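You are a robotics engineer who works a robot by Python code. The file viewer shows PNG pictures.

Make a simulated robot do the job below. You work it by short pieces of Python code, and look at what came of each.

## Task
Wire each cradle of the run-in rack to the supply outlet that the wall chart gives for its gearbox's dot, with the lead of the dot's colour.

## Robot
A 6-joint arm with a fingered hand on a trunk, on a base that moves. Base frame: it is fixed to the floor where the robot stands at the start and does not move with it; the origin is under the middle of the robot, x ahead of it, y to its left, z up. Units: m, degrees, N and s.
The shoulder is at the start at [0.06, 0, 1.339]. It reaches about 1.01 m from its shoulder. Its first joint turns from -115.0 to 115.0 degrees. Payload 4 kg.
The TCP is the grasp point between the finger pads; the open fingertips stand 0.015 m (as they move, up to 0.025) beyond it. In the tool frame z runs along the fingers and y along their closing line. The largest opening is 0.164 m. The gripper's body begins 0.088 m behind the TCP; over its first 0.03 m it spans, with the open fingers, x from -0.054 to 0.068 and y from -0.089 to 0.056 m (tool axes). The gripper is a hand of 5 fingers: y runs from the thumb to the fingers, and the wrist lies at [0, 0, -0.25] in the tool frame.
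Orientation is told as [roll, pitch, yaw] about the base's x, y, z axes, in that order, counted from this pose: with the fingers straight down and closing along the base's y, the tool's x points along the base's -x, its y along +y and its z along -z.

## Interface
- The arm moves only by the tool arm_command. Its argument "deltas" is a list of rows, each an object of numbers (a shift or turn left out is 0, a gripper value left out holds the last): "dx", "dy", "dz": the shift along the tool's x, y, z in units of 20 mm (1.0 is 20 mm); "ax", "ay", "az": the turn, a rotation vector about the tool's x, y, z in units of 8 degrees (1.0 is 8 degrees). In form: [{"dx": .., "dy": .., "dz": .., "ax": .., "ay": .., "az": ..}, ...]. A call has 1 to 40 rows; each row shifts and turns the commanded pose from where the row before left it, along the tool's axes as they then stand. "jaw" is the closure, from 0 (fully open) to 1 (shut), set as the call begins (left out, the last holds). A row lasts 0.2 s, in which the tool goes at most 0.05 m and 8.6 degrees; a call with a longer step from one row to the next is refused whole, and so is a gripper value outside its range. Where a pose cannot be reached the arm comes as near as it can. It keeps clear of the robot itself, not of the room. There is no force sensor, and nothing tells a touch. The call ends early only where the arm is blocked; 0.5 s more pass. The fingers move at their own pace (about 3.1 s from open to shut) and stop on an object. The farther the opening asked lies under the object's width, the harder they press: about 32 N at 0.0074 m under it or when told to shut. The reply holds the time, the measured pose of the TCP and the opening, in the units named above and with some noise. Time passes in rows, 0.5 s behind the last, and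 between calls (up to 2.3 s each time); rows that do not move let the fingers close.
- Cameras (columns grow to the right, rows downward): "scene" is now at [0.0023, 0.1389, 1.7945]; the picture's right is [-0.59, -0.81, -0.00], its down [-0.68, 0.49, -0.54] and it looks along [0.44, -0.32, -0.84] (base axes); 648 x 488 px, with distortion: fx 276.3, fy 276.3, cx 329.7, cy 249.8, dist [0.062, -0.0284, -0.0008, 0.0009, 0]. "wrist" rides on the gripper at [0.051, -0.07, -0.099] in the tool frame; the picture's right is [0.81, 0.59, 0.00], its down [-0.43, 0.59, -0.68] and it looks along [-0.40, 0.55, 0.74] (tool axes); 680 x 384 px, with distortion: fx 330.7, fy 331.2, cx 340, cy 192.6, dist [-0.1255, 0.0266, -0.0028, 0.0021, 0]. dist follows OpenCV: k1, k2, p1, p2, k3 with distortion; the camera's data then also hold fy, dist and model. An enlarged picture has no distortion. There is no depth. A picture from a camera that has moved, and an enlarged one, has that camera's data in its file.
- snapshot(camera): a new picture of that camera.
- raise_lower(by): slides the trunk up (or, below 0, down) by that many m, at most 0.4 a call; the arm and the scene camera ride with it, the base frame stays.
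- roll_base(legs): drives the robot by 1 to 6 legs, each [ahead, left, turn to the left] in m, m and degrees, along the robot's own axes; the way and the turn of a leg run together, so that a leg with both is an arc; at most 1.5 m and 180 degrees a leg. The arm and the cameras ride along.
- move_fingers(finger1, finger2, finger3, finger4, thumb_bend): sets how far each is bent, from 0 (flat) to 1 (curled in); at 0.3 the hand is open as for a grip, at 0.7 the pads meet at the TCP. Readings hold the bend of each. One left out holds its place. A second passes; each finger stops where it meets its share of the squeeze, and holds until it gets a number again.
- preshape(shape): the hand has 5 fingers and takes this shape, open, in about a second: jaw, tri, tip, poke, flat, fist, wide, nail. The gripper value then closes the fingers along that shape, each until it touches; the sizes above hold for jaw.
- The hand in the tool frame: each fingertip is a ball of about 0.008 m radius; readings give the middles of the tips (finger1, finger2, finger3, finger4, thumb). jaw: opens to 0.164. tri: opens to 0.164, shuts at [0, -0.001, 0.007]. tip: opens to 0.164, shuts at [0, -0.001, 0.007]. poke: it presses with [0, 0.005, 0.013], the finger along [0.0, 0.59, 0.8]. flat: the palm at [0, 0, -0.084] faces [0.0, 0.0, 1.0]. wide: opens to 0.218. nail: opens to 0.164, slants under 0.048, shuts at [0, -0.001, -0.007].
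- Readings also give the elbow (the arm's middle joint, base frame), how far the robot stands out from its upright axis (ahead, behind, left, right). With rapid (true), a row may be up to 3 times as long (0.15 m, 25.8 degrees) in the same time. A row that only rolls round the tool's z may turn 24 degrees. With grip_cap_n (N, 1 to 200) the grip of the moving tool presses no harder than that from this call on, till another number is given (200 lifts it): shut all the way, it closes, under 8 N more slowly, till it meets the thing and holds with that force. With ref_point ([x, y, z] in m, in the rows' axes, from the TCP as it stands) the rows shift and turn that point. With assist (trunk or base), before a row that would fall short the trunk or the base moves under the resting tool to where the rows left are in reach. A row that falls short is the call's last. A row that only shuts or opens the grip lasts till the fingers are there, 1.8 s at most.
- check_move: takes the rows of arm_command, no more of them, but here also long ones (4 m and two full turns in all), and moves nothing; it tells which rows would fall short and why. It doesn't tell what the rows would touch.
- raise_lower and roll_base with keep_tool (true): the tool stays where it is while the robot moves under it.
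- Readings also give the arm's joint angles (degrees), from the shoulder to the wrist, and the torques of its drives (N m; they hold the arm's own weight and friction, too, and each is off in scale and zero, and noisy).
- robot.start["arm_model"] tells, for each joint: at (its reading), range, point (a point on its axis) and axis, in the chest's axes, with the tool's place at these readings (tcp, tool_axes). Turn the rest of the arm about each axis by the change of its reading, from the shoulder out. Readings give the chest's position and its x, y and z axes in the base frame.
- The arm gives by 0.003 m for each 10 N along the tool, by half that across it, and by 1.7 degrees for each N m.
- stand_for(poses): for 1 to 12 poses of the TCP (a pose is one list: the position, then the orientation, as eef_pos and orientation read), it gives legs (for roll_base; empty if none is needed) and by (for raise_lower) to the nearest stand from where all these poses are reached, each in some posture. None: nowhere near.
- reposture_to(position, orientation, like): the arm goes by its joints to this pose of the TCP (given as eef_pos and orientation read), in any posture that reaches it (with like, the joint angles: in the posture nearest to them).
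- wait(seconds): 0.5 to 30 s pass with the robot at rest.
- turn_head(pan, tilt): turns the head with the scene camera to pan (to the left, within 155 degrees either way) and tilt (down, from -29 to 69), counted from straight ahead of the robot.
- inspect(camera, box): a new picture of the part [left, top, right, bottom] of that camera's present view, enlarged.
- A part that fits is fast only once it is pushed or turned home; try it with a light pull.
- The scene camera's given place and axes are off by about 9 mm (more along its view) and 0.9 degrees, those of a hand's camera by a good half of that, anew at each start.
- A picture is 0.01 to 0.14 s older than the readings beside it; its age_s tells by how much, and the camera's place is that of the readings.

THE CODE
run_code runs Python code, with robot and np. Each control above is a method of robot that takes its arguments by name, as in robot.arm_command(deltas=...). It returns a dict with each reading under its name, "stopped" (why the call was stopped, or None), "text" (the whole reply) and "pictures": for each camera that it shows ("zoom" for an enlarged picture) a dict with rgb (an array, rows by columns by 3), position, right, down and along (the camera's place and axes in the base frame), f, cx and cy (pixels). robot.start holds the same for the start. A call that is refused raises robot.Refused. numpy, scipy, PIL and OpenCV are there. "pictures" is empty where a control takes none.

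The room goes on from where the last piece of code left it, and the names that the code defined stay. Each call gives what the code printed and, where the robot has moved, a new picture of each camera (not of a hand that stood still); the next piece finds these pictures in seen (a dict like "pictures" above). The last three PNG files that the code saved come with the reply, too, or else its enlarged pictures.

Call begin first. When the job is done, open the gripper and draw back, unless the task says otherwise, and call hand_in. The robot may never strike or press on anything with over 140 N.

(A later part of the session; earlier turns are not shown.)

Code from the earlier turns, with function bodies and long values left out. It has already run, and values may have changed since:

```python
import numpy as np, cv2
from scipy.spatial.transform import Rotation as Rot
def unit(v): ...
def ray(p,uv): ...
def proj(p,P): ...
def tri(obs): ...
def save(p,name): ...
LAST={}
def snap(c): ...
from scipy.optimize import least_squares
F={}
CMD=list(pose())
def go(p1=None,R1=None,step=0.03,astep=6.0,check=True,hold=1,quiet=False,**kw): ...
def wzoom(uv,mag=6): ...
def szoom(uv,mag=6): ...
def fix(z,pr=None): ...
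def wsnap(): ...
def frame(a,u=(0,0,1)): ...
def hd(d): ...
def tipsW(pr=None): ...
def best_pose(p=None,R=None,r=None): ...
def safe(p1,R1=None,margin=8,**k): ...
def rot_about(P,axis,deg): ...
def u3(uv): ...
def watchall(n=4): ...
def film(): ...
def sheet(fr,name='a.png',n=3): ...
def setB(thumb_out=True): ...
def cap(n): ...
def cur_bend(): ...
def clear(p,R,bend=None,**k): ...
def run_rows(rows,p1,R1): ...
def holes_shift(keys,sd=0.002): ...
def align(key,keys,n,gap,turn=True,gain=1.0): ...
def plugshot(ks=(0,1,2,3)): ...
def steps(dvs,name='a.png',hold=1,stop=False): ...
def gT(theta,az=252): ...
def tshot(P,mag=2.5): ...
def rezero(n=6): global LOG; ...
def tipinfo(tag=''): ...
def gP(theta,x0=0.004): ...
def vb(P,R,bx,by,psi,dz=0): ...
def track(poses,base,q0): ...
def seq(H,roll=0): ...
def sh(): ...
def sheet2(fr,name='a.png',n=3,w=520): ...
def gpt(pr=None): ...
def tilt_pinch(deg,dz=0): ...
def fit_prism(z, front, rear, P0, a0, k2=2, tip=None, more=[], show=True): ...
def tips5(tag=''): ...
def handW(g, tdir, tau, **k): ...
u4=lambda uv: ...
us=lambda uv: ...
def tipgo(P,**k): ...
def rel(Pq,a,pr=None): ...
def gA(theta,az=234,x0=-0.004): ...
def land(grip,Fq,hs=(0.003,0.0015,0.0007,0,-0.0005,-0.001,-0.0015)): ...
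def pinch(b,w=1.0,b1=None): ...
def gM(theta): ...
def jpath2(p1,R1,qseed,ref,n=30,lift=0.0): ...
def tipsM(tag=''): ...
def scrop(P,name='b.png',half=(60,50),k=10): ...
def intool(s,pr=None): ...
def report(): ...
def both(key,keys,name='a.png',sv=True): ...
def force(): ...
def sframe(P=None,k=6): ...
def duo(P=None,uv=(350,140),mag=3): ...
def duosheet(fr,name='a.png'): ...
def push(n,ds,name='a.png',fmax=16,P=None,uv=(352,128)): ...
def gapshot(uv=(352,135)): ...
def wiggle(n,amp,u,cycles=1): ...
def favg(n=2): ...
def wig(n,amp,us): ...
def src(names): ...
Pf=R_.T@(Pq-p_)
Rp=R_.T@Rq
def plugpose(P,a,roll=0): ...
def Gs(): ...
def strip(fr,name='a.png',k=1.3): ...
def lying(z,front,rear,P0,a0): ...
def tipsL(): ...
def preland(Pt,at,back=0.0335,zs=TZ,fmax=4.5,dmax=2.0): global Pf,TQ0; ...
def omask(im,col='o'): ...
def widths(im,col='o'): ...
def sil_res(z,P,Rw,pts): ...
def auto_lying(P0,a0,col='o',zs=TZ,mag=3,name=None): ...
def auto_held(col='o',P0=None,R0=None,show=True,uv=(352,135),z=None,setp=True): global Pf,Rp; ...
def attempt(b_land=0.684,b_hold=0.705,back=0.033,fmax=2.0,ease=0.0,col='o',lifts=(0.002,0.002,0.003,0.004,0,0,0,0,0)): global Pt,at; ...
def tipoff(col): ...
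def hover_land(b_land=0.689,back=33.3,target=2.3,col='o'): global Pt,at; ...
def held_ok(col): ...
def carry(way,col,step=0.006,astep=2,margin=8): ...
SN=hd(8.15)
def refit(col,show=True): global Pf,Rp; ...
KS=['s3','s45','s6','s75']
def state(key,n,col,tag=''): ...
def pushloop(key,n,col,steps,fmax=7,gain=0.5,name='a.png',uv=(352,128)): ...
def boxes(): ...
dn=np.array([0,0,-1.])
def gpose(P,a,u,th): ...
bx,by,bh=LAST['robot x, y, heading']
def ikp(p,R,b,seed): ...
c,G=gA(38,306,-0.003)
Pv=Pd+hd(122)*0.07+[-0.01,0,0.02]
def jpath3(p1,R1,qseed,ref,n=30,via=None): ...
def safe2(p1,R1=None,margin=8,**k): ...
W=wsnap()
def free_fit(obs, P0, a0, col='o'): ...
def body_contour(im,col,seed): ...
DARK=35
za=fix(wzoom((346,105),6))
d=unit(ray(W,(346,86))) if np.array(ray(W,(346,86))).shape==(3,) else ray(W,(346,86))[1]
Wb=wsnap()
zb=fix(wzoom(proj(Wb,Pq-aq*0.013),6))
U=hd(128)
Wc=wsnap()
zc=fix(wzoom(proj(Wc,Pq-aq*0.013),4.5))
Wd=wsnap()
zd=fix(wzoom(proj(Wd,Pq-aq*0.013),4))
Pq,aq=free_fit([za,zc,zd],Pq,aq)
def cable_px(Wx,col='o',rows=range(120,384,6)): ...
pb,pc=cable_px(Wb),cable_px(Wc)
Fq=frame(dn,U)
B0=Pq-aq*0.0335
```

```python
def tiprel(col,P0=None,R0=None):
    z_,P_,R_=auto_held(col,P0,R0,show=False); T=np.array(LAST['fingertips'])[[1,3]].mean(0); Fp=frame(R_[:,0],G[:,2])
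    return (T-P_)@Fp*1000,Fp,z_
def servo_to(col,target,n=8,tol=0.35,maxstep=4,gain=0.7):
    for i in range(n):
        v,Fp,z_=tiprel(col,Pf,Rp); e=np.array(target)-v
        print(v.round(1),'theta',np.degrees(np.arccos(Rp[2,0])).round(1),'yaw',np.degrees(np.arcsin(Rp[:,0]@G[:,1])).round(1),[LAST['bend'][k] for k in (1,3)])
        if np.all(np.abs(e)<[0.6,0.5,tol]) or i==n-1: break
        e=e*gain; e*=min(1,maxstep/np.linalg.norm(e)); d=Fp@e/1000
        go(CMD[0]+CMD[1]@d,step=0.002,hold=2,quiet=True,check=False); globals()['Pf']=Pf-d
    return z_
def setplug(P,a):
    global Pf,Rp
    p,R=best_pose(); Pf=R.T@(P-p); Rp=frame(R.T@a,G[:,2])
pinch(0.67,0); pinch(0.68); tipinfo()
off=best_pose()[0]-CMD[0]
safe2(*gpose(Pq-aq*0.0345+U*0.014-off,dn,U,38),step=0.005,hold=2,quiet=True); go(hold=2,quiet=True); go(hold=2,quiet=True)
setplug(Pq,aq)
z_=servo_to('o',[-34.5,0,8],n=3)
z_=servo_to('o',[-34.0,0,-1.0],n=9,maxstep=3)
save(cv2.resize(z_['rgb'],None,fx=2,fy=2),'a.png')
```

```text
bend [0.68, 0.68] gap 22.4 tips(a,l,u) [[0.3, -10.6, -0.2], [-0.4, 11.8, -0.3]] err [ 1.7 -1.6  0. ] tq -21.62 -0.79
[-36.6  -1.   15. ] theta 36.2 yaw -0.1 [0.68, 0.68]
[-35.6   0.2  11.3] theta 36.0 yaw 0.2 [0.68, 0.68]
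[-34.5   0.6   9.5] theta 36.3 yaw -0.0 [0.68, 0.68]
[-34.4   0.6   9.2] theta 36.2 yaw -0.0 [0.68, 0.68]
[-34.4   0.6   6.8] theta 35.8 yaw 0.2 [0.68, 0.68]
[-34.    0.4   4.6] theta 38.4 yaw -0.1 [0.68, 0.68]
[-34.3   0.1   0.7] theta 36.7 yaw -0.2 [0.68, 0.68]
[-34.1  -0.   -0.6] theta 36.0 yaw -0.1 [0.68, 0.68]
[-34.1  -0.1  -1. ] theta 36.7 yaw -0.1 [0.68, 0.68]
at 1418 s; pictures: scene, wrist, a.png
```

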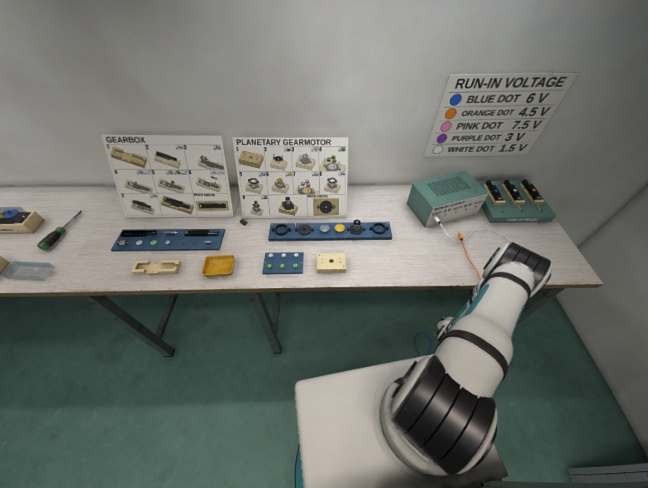

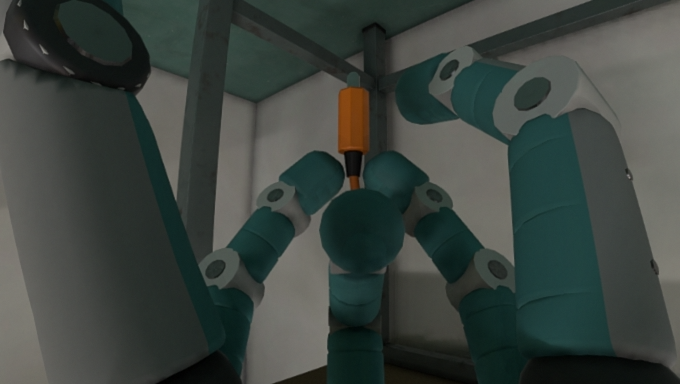

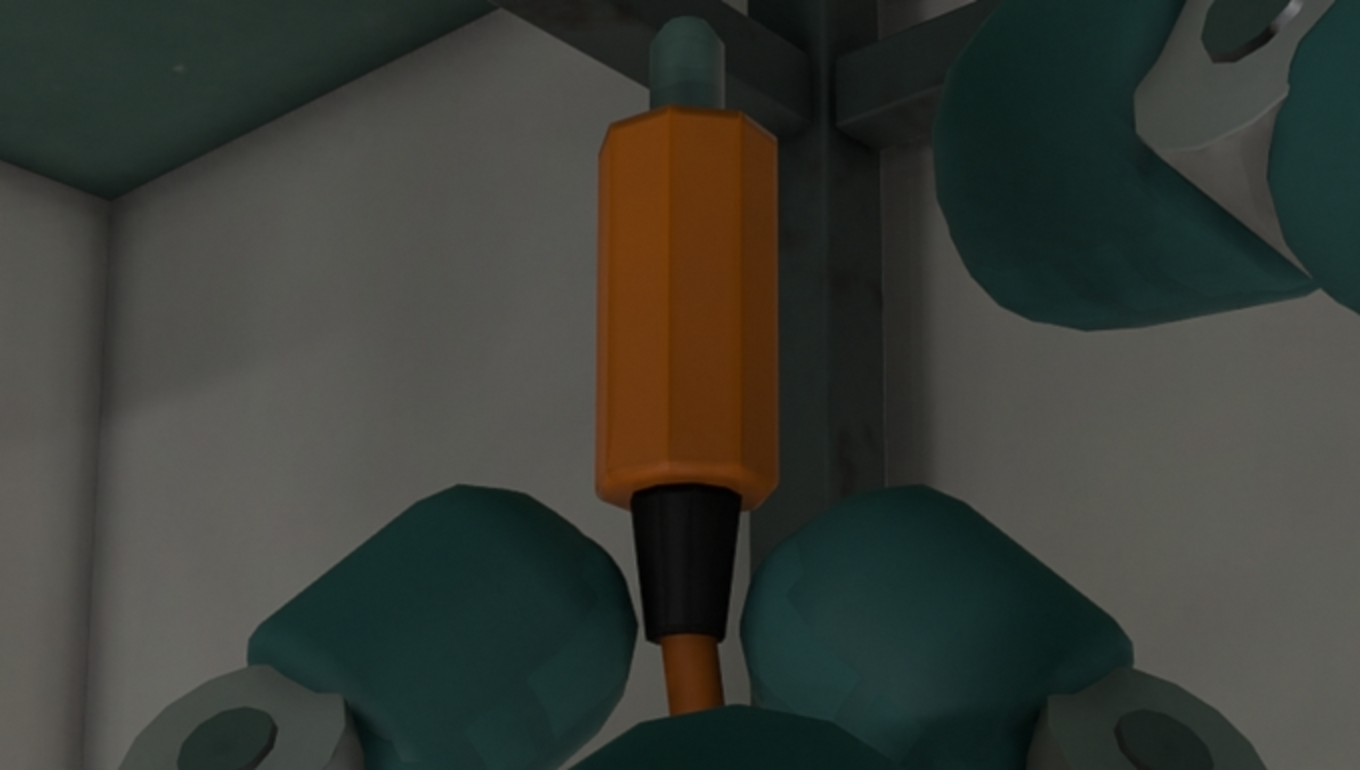

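```python
z_=servo_to('o',[-33.8,0,-1.6],n=4,tol=0.25)
pinch(0.708,0); fr=[auto_held('o',Pf,Rp)[0]['crop']]
for i in range(3):
    go(hold=2,quiet=True,check=False); fr.append(auto_held('o',Pf,Rp)[0]['crop'])
strip(fr,k=1.1)
```

```text
[-34.1  -0.1  -1.1] theta 36.3 yaw -0.1 [0.68, 0.68]
[-34.1  -0.2  -0.8] theta 36.8 yaw -0.1 [0.68, 0.68]
[-32.4  -0.3  -3.9] theta 33.5 yaw -0.0 [0.68, 0.68]
[-34.1   0.2  -0.6] theta 36.2 yaw -0.1 [0.68, 0.68]
  held: front [35.3  1.2  7.9] theta 48.5 yaw 1.3 tips [[-35.7, -9.8, -0.5], [-35.4, 8.6, -2.4]] bend [0.69, 0.69] rms 0.32
  held: front [34.6  1.2  8.4] theta 50.2 yaw 1.5 tips [[-34.5, -8.4, -1.4], [-34.8, 8.7, -1.9]] bend [0.69, 0.68] rms 0.37
  held: front [34.9  1.3  7.4] theta 48.5 yaw 1.5 tips [[-34.6, -8.5, -1.4], [-34.9, 8.7, -2.0]] bend [0.69, 0.68] rms 0.31
  held: front [34.6  1.2  8.4] theta 50.3 yaw 1.5 tips [[-34.5, -8.4, -1.4], [-34.8, 8.8, -1.9]] bend [0.69, 0.68] rms 0.37
at 1423 s; pictures: scene, wrist, a.png
```

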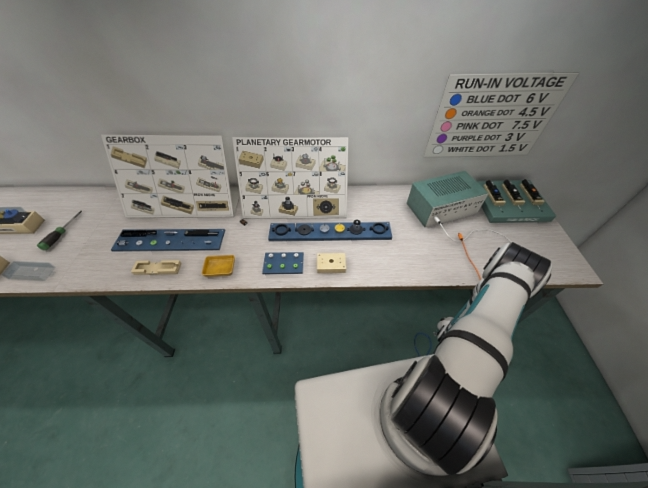

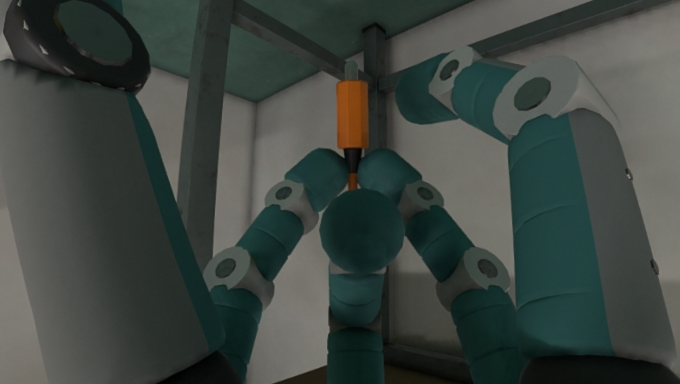

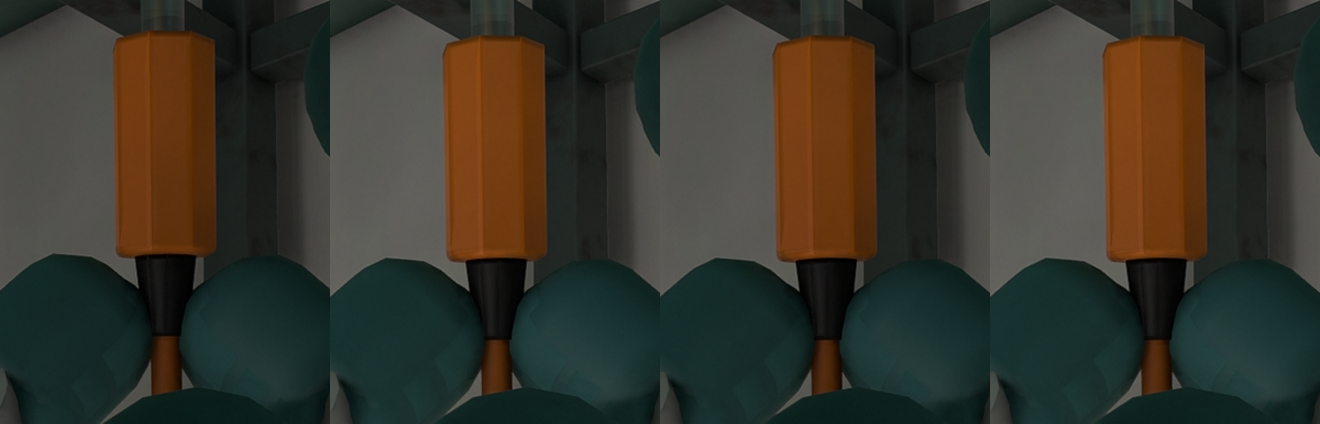

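```python
safe2(*gpose(Pv,dn,U,38),step=0.008,hold=1,quiet=True); ok,z_=held_ok('o'); fr=[z_['crop']]
if ok:
    auto_held('o',Pf,Rp,show=False)
    w3=gpose([0.255,-0.09,0.90],hd(128),[0,0,1],90)
    rows,Ps_=jpath3(*w3,[55.7,14.1,0,132,0,33.7,-40],c,n=38); run_rows(rows,*w3)
    DARK=60
    ok,z_=held_ok('o'); fr.append(z_['crop'])
strip(fr,k=1.1)
```

```text
held: front [34.9  1.2  7.5] theta 48.0 yaw 1.5 tips [[-34.5, -8.5, -1.9], [-34.9, 8.7, -2.4]] bend [0.69, 0.68] rms 0.31
[ 52.5  81.4   0.  118.5  -0.4 -57.9 -36.2] [ 55.7  17.1   0.  127.8   0.1  35.1 -39.8] (58.1, 'bench', 'f2.1.00')
[55.6, 16.8, 0.0, 128.1, 0.2, 34.6, -40.2] [-0.3 -2.1 -0.1] [-0.3 -0.3  0.4]
  held: front [36.3  0.1  8.7] theta 66.1 yaw 0.4 tips [[-35.1, -8.0, 8.5], [-35.8, 9.2, 8.3]] bend [0.69, 0.68] rms 0.0
at 1435 s; pictures: scene, wrist, a.png
```

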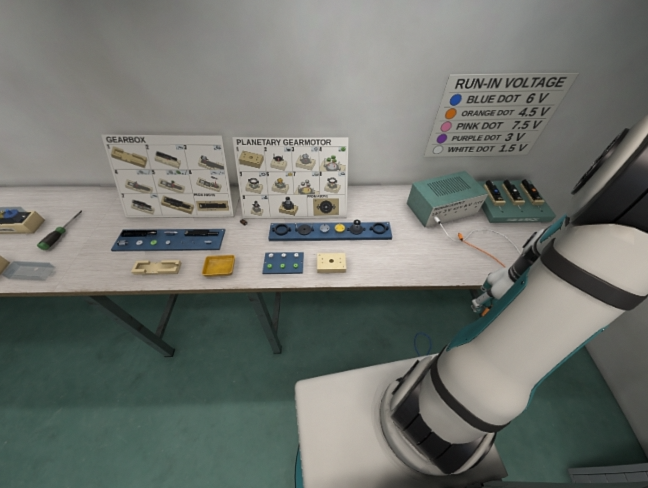

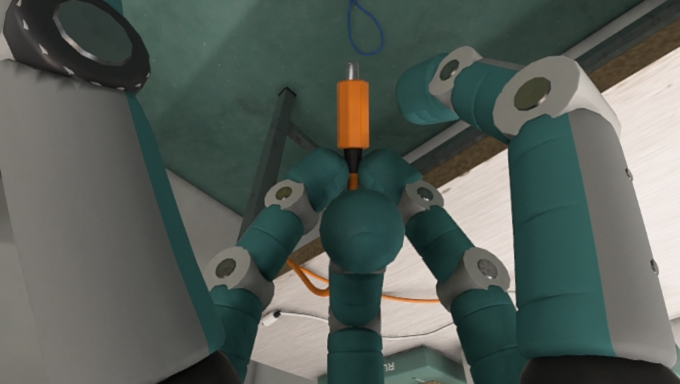

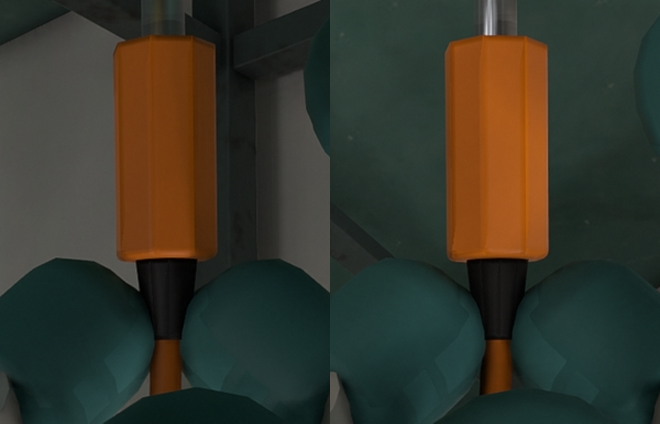

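```python
def body_contour(im,col,seed,z=None):
    m=omask(im,col); b=(m>0.5).astype(np.uint8)
    b=cv2.morphologyEx(b,cv2.MORPH_CLOSE,np.ones((5,5),np.uint8))
    o=cv2.morphologyEx(b,cv2.MORPH_OPEN,cv2.getStructuringElement(cv2.MORPH_ELLIPSE,(33,33)))
    n,lab,st,ce=cv2.connectedComponentsWithStats(o); i=1+np.argmin(np.linalg.norm(ce[1:]-seed,axis=1))
    n2,lab2=cv2.connectedComponents(b); b2=(lab2==lab2[int(ce[i][1]),int(ce[i][0])]).astype(np.uint8)
    cs=max(cv2.findContours(b2,cv2.RETR_EXTERNAL,cv2.CHAIN_APPROX_NONE)[0],key=len)[:,0].astype(float)
    f=cv2.GaussianBlur(im,(3,3),0).astype(float)
    black=(f.max(2)<DARK)&(f.max(2)-f.min(2)<14); teal=(f[...,1]>f[...,0]*1.35+4)&(f[...,2]>f[...,1]*0.84)&(f[...,2]<f[...,1]*1.12)
    dark=cv2.dilate((black|teal).astype(np.uint8),np.ones((9,9),np.uint8)); ok=dark[cs[:,1].astype(int),cs[:,0].astype(int)]==0
    ok&=(cs[:,1]>1)&(cs[:,1]<im.shape[0]-2)
    return cs[ok],ce[i]
im=z_['rgb']; print(im[150,440],im[300,250],im[310,430],im[260,345])
held_ok('o')
way=[gpose([0.30,-0.12,0.95],hd(70),[0,0,1],90),gpose([0.40,-0.17,0.95],hd(20),[0,0,1],75),gpose([0.49,-0.21,0.91],hd(8),[0,0,1],50)]
print(track(way,(bx,by,bh),LAST['joint angles']))
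fr=[]
for w in way:
    safe2(*w,step=0.01,astep=4,hold=1,quiet=True); ok,z_=held_ok('o'); fr.append(z_['crop'])
strip(fr,k=1.1)
S=snap('scene'); s=szoom(proj(S,np.array([0.48,-0.22,0.82])),2.8); save(cv2.resize(s['rgb'],None,fx=2,fy=2,interpolation=cv2.INTER_CUBIC),'b.png')
```

```text
[33 44 38] [32 63 60] [34 60 58] [26 24 23]
  held: front [33.5  0.9 10.5] theta 50.0 yaw 0.6 tips [[-33.7, -8.7, -3.9], [-34.3, 8.5, -4.3]] bend [0.69, 0.68] rms 0.25
[([53, 18, 0, 117, 0, 45, 21], 0.0), ([54, 29, 0, 101, 20, 48, 57], 0.0), ([58, 42, 0, 95, 61, 42, 32], 0.0)]
  held: front [34.4  1.2  8.9] theta 50.2 yaw 1.4 tips [[-34.8, -9.3, -1.9], [-34.8, 8.7, -2.4]] bend [0.69, 0.68] rms 0.62
  held: front [34.9  1.2  7.5] theta 48.6 yaw 1.3 tips [[-35.0, -9.3, -1.5], [-34.9, 8.6, -2.0]] bend [0.69, 0.68] rms 0.36
  held: front [32.9  1.  10.9] theta 47.1 yaw 1.0 tips [[-33.4, -9.4, -6.1], [-33.5, 8.6, -6.6]] bend [0.69, 0.68] rms 1.54
at 1444 s; pictures: scene, wrist, a.png, b.png
```

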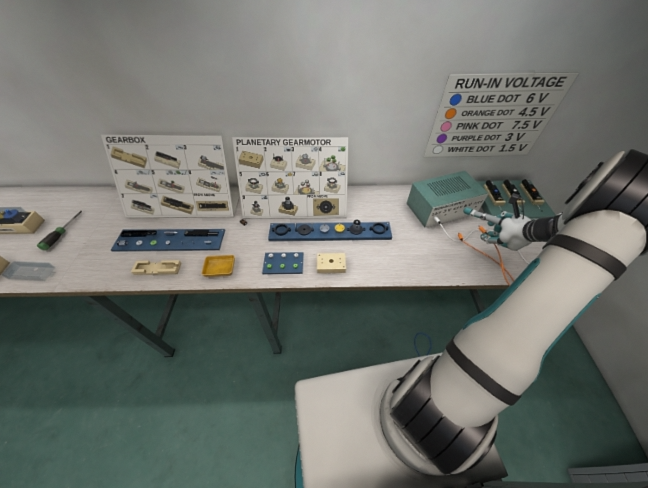

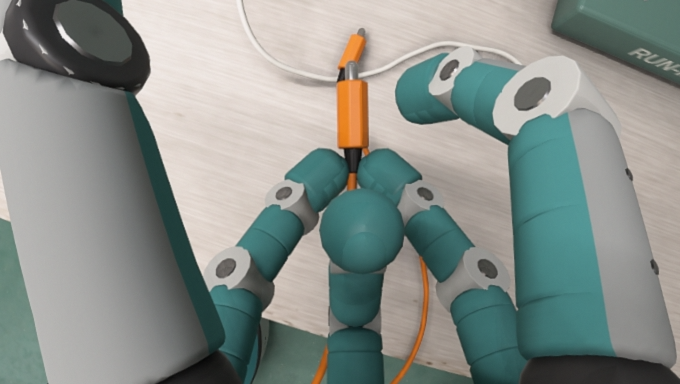

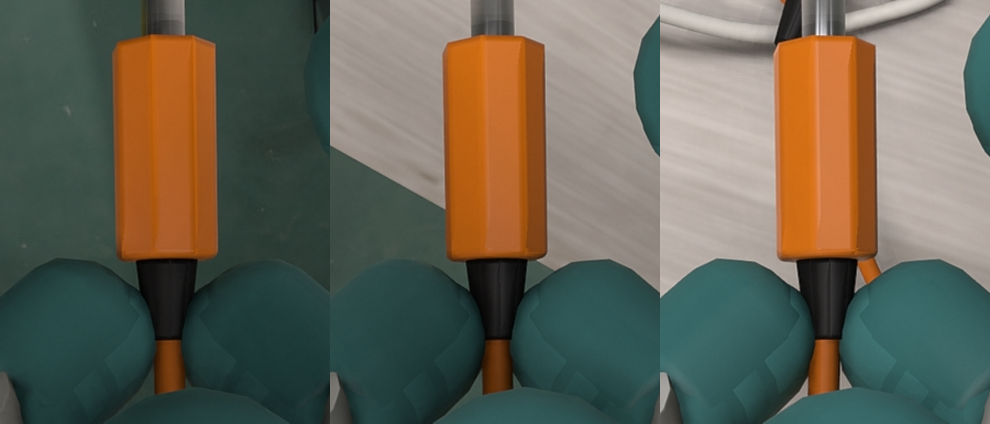

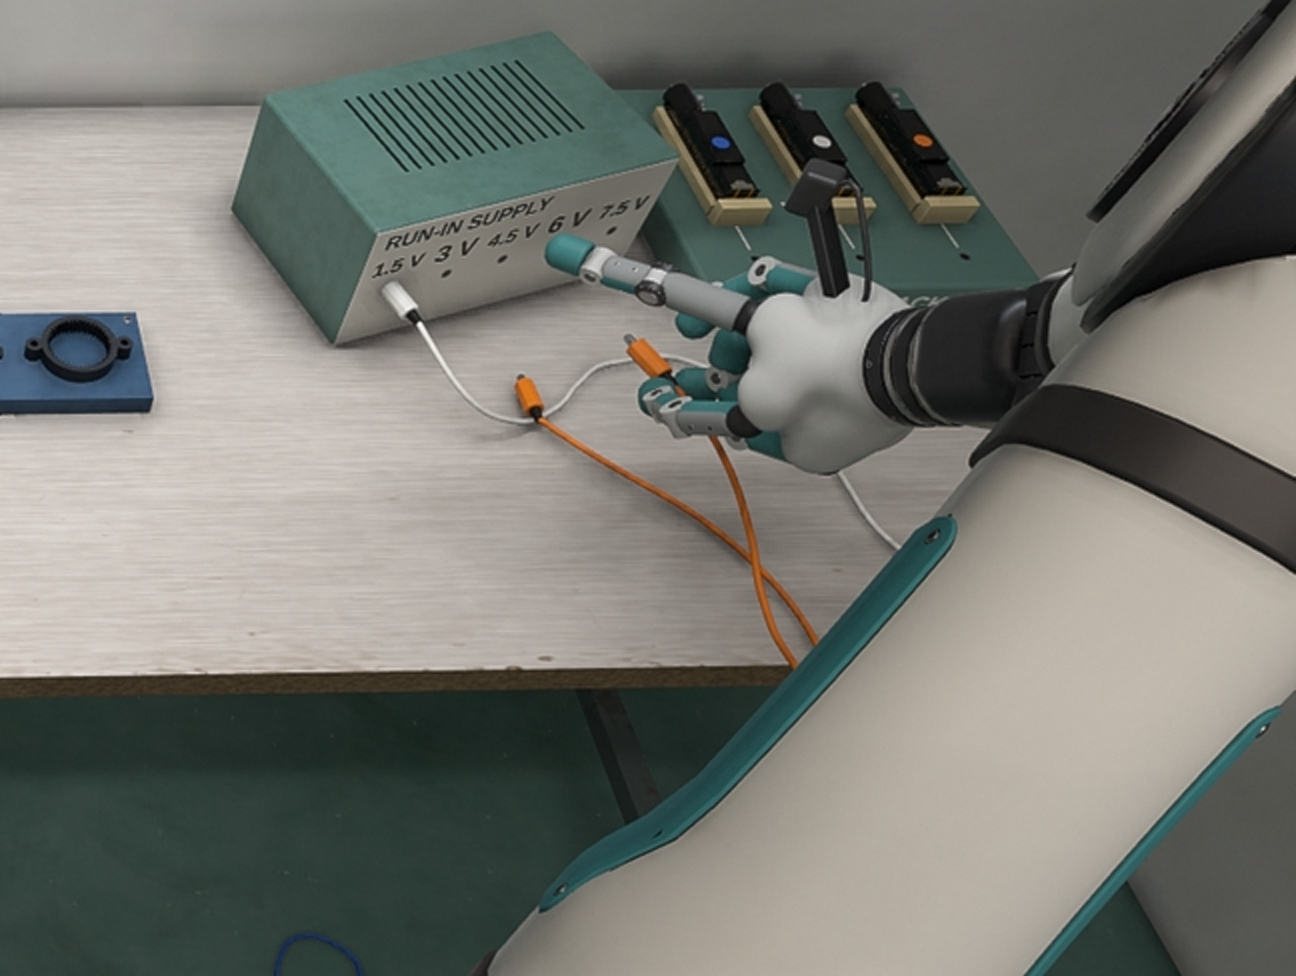

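```python
Pf=c+G@np.array([34.9,1.2,7.5])/1000; Rp=frame(unit(Pf-c-G@np.array([0,0.4e-3,0.8e-3])),G[:,2]); print(np.degrees(np.arccos(Rp[2,0])))
aN=lambda el:SN*np.cos(np.radians(el))+np.array([0,0,np.sin(np.radians(el))])
for el in (0,8,15):
    w=plugpose(F['s45']-aN(el)*0.007,aN(el)); print(el,clear(*w,n=2))
w=plugpose(F['s45']-SN*0.04+[0,0,0.005],aN(10)); safe(*w,step=0.008,astep=3,hold=1,quiet=True)
w=plugpose(F['s45']-SN*0.014-aN(10)*0.009,aN(10)); safe(*w,step=0.006,astep=3,hold=2,quiet=True); go(hold=2,quiet=True)
z_=refit('o'); align('s45',KS,SN,None); o=both('s45',KS)
```

```text
48.87993200186719
0 [(5.0, 'supply', 'th.3.00'), (43.6, 'bench', 'f4.3.00')]
8 [(7.2, 'supply', 'th.3.00'), (37.6, 'bench', 'f4.3.00')]
15 [(7.9, 'supply', 'th.3.00'), (32.5, 'bench', 'f4.3.00')]
  held: front [35.1  1.1  7.5] theta 50.9 yaw 1.4 tips [[-35.2, -9.2, -0.0], [-35.2, 8.8, -0.6]] bend [0.69, 0.68] rms 0.44
n 4 shift [-0.39  0.87  0.43] res [-0.2  0.5  0.3  0.1  0.2 -0.  -0.2 -0.6] sd [0.06 0.03 0.07]
angle 14.4 gap 14.8 lat [ 0.1  -0.66 -2.81]
n 4 shift [-0.39  0.87  0.43] res [-0.2  0.5  0.2  0.1  0.2 -0.1 -0.2 -0.6] sd [0.06 0.03 0.07]
at 1450 s; pictures: scene, wrist, a.png
```

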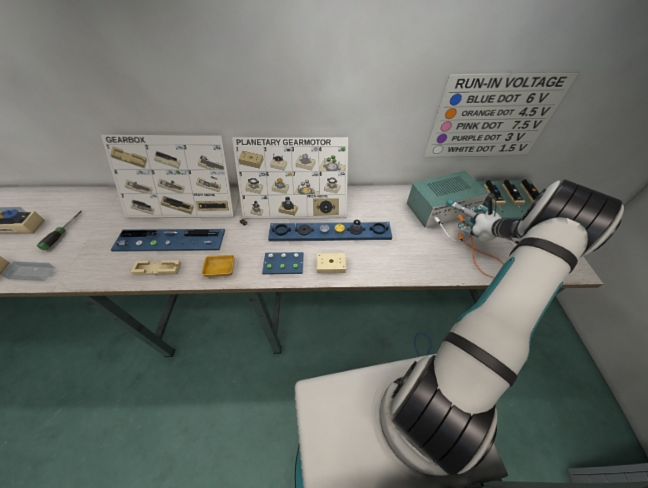

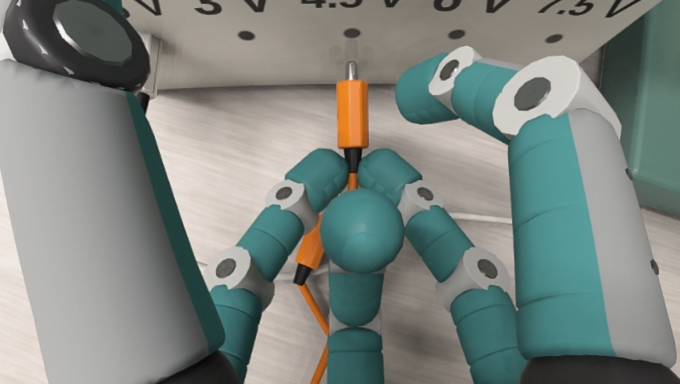

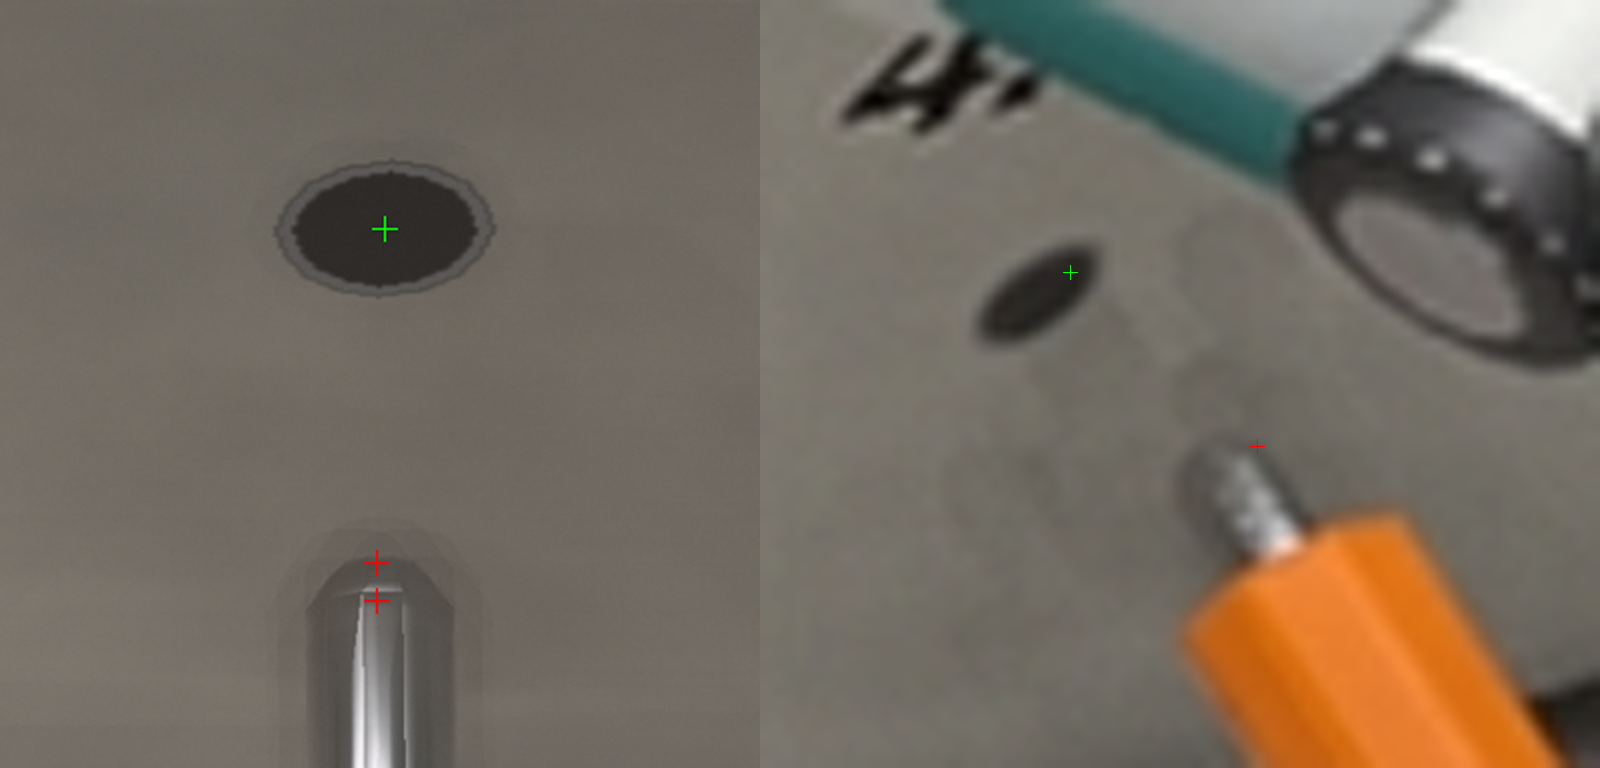

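```python
align('s45',KS,SN,0.005,turn=False); refit('o'); HS=holes_shift(KS)
align('s45',['s3','s6','s75'],SN,0.001,turn=False); refit('o'); align('s45',['s3','s6','s75'],SN,None)
o=both('s45',['s3','s6','s75']); print(clear(*CMD,n=2))
```

```text
n 4 shift [-0.39  0.87  0.42] res [-0.2  0.4  0.3  0.1  0.2 -0.  -0.2 -0.6] sd [0.06 0.03 0.07]
angle 14.4 gap 14.8 lat [ 0.1  -0.67 -2.82]
  held: front [34.9  1.1  8. ] theta 51.6 yaw 1.4 tips [[-35.2, -9.2, -0.1], [-35.1, 8.8, -0.6]] bend [0.69, 0.68] rms 0.47
n 2 shift [-1.44  0.94  0.03] res [ 0.   0.7 -0.  -0.7] sd [0.12 0.06 0.2 ]
n 1 shift [-1.24  1.07 -0.26] res [ 0. -0.] sd [0.93 0.67 1.64]
angle 15.2 gap 4.82 lat [-0.08  0.57 -1.8 ]
  held: front [34.9  1.1  8. ] theta 51.4 yaw 1.4 tips [[-35.1, -9.2, -0.2], [-35.1, 8.8, -0.7]] bend [0.69, 0.68] rms 0.45
n 1 shift [-0.54  1.12  0.16] res [ 0. -0.] sd [0.91 0.67 1.66]
angle 15.0 gap 1.47 lat [ 0.02 -0.14  0.47]
n 1 shift [-0.54  1.12  0.16] res [ 0. -0.] sd [0.91 0.67 1.66]
[(2.6, 'supply', 'th.3.00'), (31.2, 'bench', 'f4.3.00')]
at 1452 s; pictures: scene, wrist, a.png
```

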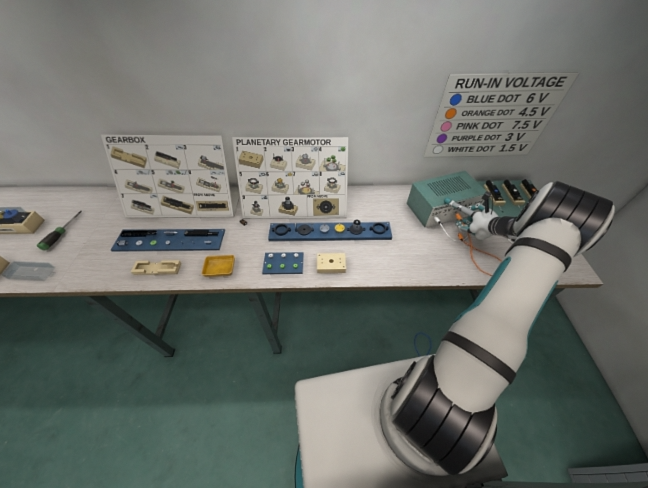

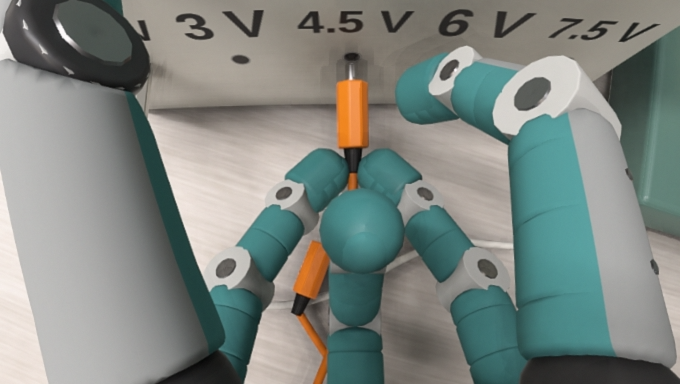

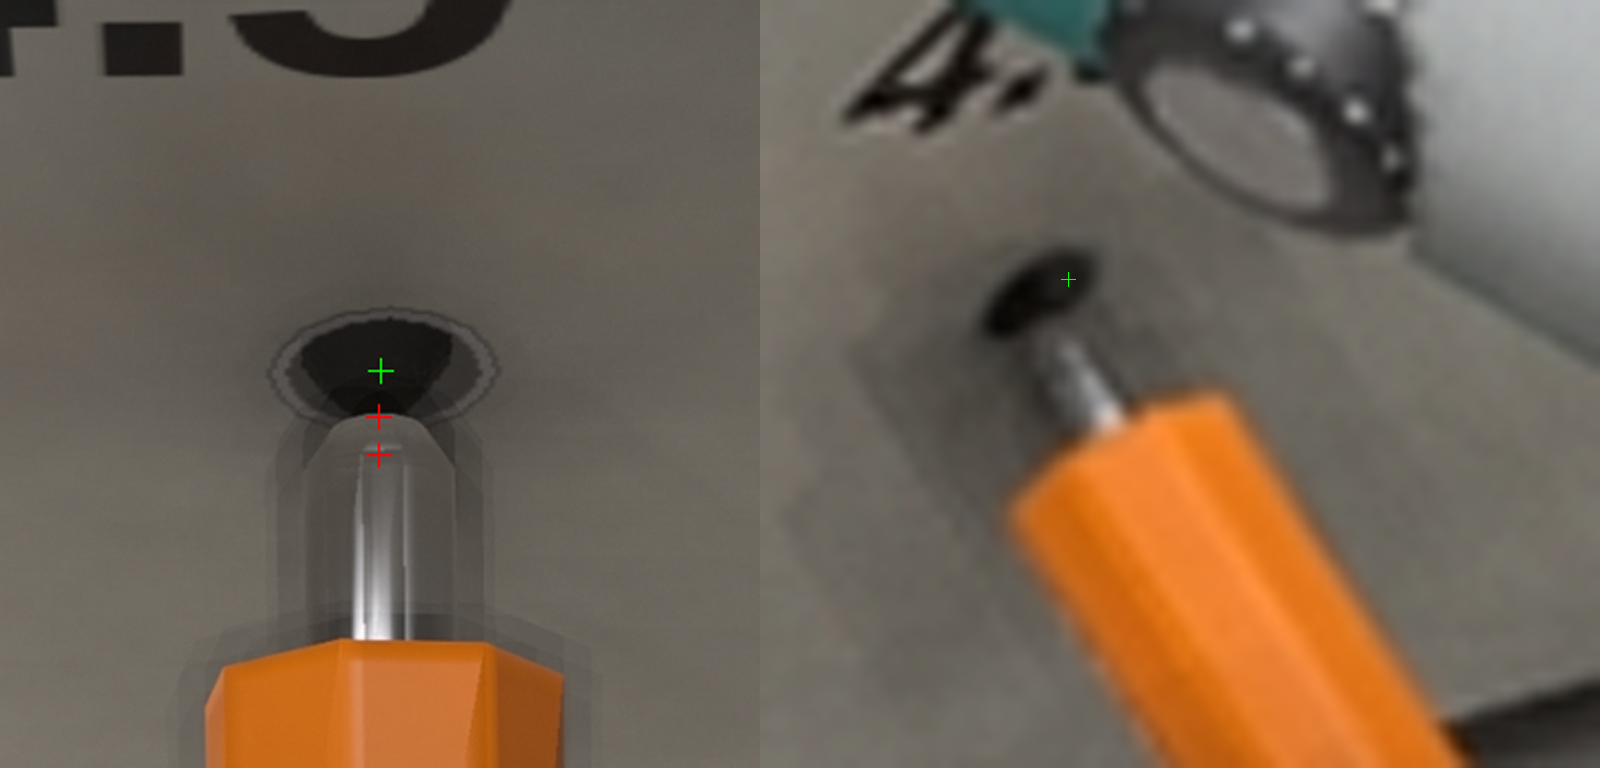

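```python
HS=np.array([-0.0007,0.001,0.0002]); TQ0=np.array(LAST['joint torques']); fr=[]
def stp(d,R1=None,key='s45',n=None,col='o',tag=''):
    n=SN if n is None else n
    go(CMD[0]+d,R1,step=0.002,astep=1.5,hold=2,quiet=True,check=False); r=state(key,n,col,tag); fr.append(r[3]['crop']); return r
stp(SN*0.002); r=stp(SN*0.002)
for i in range(6):
    el=np.degrees(np.arcsin(r[1][2]))
    if el<1: break
    de=min(3,el); r=stp(-(aN(el-de)-aN(el))*0.043+SN*0.0002,tag='arc')
    if r[0]>0.0095 or r[2]>4: break
sheet2(fr,n=4,w=300)
```

```text
gap 8.3 slide 0.9 tilt(l,u) [ 0.6 16.2] theta 55.3 tips [[-34.6, -9.2, -1.0], [-34.5, 8.8, -1.6]] F [ 0.7 -0.1  0.4]
 gap 7.3 slide 1.3 tilt(l,u) [ 1.2 17.3] theta 56.4 tips [[-34.2, -9.3, -1.4], [-34.5, 9.4, -2.9]] F [ 1.1 -0.1  1.6]
arc gap 7.3 slide 1.7 tilt(l,u) [-0.2 15.5] theta 54.5 tips [[-33.7, -9.2, -0.6], [-34.5, 9.4, -2.0]] F [1.6 0.4 1.3]
arc gap 7.0 slide 0.3 tilt(l,u) [ 0.4 12.3] theta 51.2 tips [[-34.2, -9.1, 1.0], [-34.7, 9.5, -0.4]] F [1.1 0.  0.6]
arc gap 6.3 slide 0.7 tilt(l,u) [ 0.  10.5] theta 49.3 tips [[-34.2, -9.1, 1.3], [-34.8, 9.5, -0.2]] F [ 0.2 -0.2  1.4]
arc gap 6.5 slide 0.5 tilt(l,u) [0.9 7.7] theta 46.5 tips [[-34.5, -9.1, 1.7], [-34.6, 9.6, 0.2]] F [ 0.6 -0.4  0.9]
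arc gap 6.5 slide -0.1 tilt(l,u) [0.3 4.3] theta 43.1 tips [[-34.4, -9.1, 1.9], [-34.6, 9.6, 0.4]] F [ 1.5 -0.  -0. ]
arc gap 7.0 slide -0.1 tilt(l,u) [-0.1  0.4] theta 39.2 tips [[-34.3, -9.1, 1.2], [-34.5, 9.5, -0.4]] F [ 1.  -0.2  0.7]
at 1459 s; pictures: scene, wrist, a.png
```

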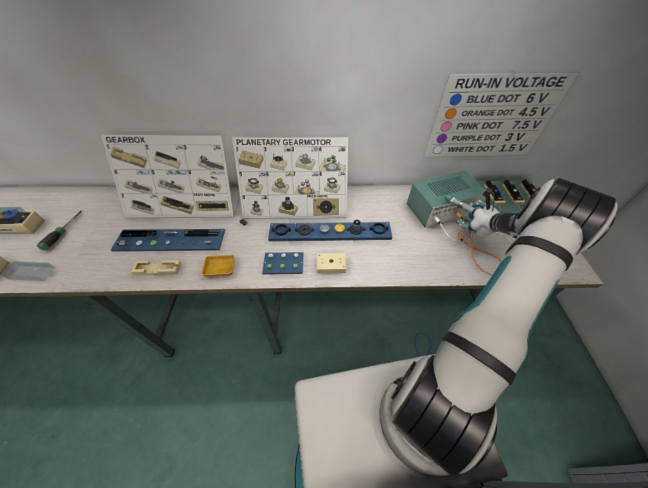

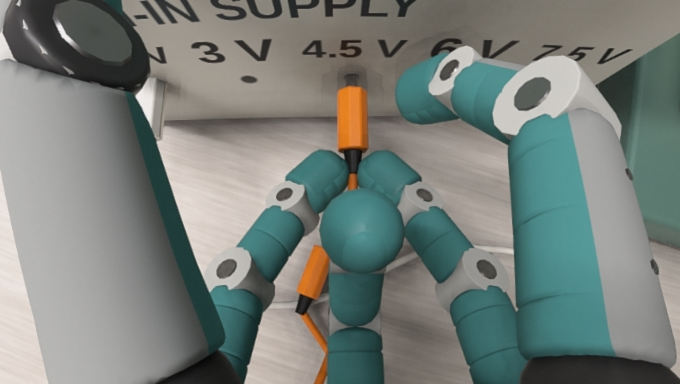

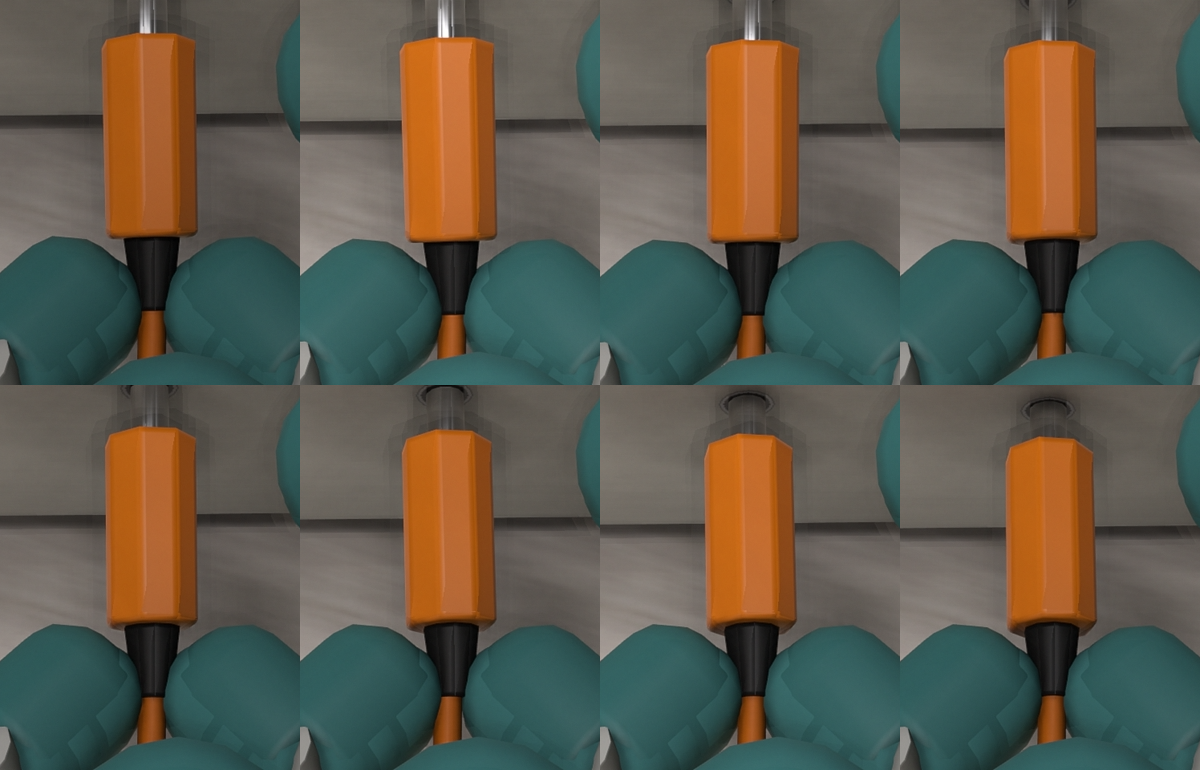

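```python
def pivot(key,n,col,th_end,r,dth=3,bias=0.00015,nmax=12):
    for i in range(nmax):
        th=np.degrees(np.arccos(Rp[2,0]))
        if th<th_end+1: break
        Pc=CMD[0]+CMD[1]@np.array(LAST['fingertips'])[[1,3]].mean(0); z_t=CMD[1][:,2]; ax_=np.cross(z_t,n)
        p1,R1=rot_about(Pc,ax_,min(dth,th-th_end)); a=r[1]; e=a-n*(a@n)
        r=stp(p1-CMD[0]+np.clip(e*0.02,-0.001,0.001)+n*(bias if r[2]<2.5 else 0),R1,key,n,col,'piv')
        if r[0]>0.009 or r[2]>6: print('stop'); break
    return r
fr=[]; r=pivot('s45',SN,'o',18,r); sheet2(fr,n=4,w=300); print(LAST['joint angles'],clear(*CMD))
```

```text
piv gap 7.7 slide -0.6 tilt(l,u) [ 0.7 -2.4] theta 33.3 tips [[-33.8, -9.2, 0.3], [-33.6, 9.5, -1.2]] F [1.8 0.2 1.5]
piv gap 7.1 slide -0.7 tilt(l,u) [ 0.1 -0.6] theta 32.3 tips [[-33.6, -9.2, 0.4], [-33.6, 9.5, -1.1]] F [0.8 1.1 2.9]
piv gap 6.3 slide -0.5 tilt(l,u) [ 0.2 -0.2] theta 29.8 tips [[-33.7, -9.2, 0.4], [-33.6, 9.5, -1.1]] F [1.7 0.9 2. ]
piv gap 6.5 slide -0.5 tilt(l,u) [-0.5 -1.7] theta 25.1 tips [[-33.3, -9.3, -0.6], [-33.3, 9.4, -2.2]] F [-1.2  1.4  2.6]
piv gap 6.8 slide 0.1 tilt(l,u) [ 0.2 -0.2] theta 23.6 tips [[-33.2, -9.2, -0.5], [-33.1, 9.4, -2.0]] F [-0.8  1.6  2.9]
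piv gap 6.1 slide 3.0 tilt(l,u) [0.7 4.4] theta 25.1 tips [[-32.2, -9.2, 0.5], [-32.0, 9.5, -1.1]] F [-0.   1.5  2.7]
piv gap 5.9 slide 3.4 tilt(l,u) [-0.   3.4] theta 21.2 tips [[-31.9, -9.2, 0.9], [-31.9, 9.5, -0.7]] F [-2.8  2.   3.4]
piv gap 5.8 slide 4.4 tilt(l,u) [0.5 3.1] theta 18.0 tips [[-31.2, -9.2, 0.9], [-30.8, 9.4, -0.6]] F [-1.6  2.   3.3]
[54.5, 68.1, 0.0, 77.2, 104.8, 62.1, -1.1] [(24.4, 'supply', 'f1.3.00'), (27.3, 'bench', 'f3.0.00'), (27.3, 'table', 'f3.0.00'), (45.6, 'w_s', 'f4.1.25')]
at 1467 s; pictures: scene, wrist, a.png
```

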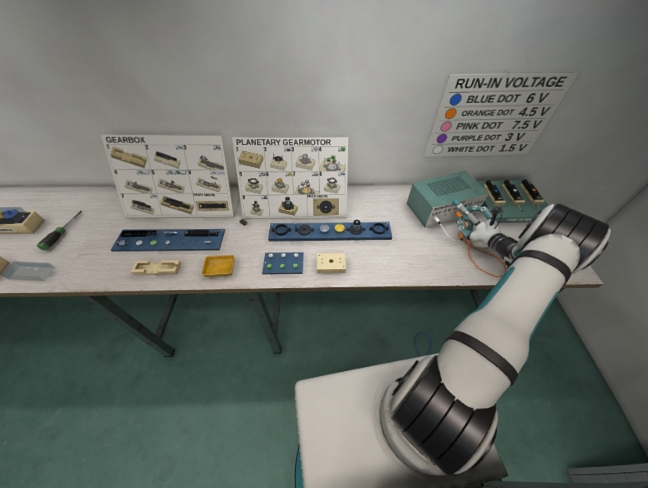

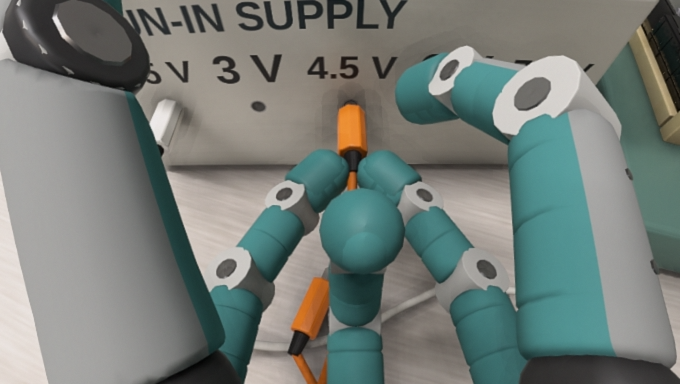

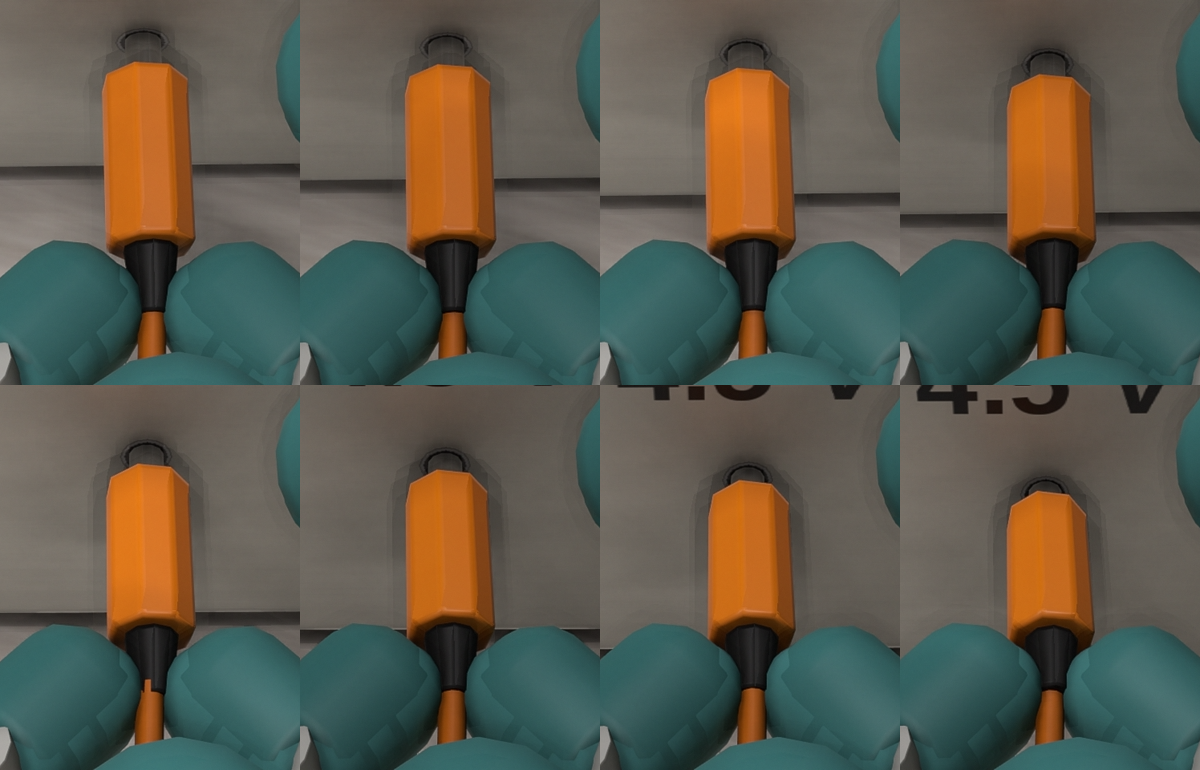

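```python
def state2(key,n,tag='',uv=(352,135)):
    T=tipsW()[[1,3]]; Hh=F[key]+HS; B=frame(n,CMD[1]@G[:,2]); v=(T-Hh)@B*1000; m=v.mean(0); f_=favg(2)@B
    print(tag,'mid',m.round(1),'shear',(v[1]-v[0]).round(1),'F',f_.round(1),[LAST['bend'][i] for i in (1,3)])
    fr.append(wzoom(uv,3.6)['rgb'][:,190:490]); return m,f_,B,v[1]-v[0]
def push2(key,n,steps,fmax=8,aim=(0,0),gain=0.5):
    m,f_,B,sh_=state2(key,n,'start')
    for d in steps:
        corr=np.clip((np.array(aim)-m[1:])*gain,-1,1)/1000
        go(CMD[0]+n*d+B[:,1:]@corr,step=0.002,hold=2,quiet=True,check=False); m,f_,B,sh_=state2(key,n,d)
        if f_[0]>fmax: print('force limit'); break
        if np.hypot(sh_[0],sh_[2])>6 or sh_[1]<15: print('pinch changed'); break
    return m,f_
def base_tq(n=4):
    global TQ0
    T=[]
    for i in range(n): go(hold=1,quiet=True,check=False); T.append(LAST['joint torques'])
    TQ0=np.mean(T,0)
Pf=np.array(LAST['fingertips'])[[1,3]].mean(0); base_tq(); fr=[]
push2('s45',SN,[0.001]*7,fmax=6.5); sheet2(fr,n=4,w=300)
```

```text
start mid [-40.   -0.1   1.1] shear [ 0.2 18.6 -1.6] F [ 0.2 -0.1 -0.2] [0.68, 0.68]
0.001 mid [-39.3  -0.1   0.5] shear [ 0.3 18.6 -1.6] F [ 1.  -0.1  0. ] [0.69, 0.68]
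0.001 mid [-39.   -0.3  -0.3] shear [ 0.3 18.6 -1.6] F [2.8 0.  0.2] [0.69, 0.68]
0.001 mid [-38.8  -1.8   2.8] shear [-0.6 18.3  0.7] F [ 0.1  0.3 -0.1] [0.69, 0.7]
0.001 mid [-36.9   0.    2.2] shear [ 0.4 19.2  0.2] F [ 1.9 -0.2 -0.7] [0.68, 0.68]
0.001 mid [-34.7   1.7  -2.2] shear [ 1.4 17.9 -0.3] F [ 2.2 -0.3  0.1] [0.69, 0.68]
0.001 mid [-36.    0.8  -1.4] shear [-0.4 17.3  0.1] F [ 2.9 -0.3  0.3] [0.69, 0.69]
0.001 mid [-35.8   0.1  -1. ] shear [-0.4 17.3  0.1] F [ 2.3 -0.2  0.6] [0.69, 0.69]
at 1479 s; pictures: scene, wrist, a.png
```

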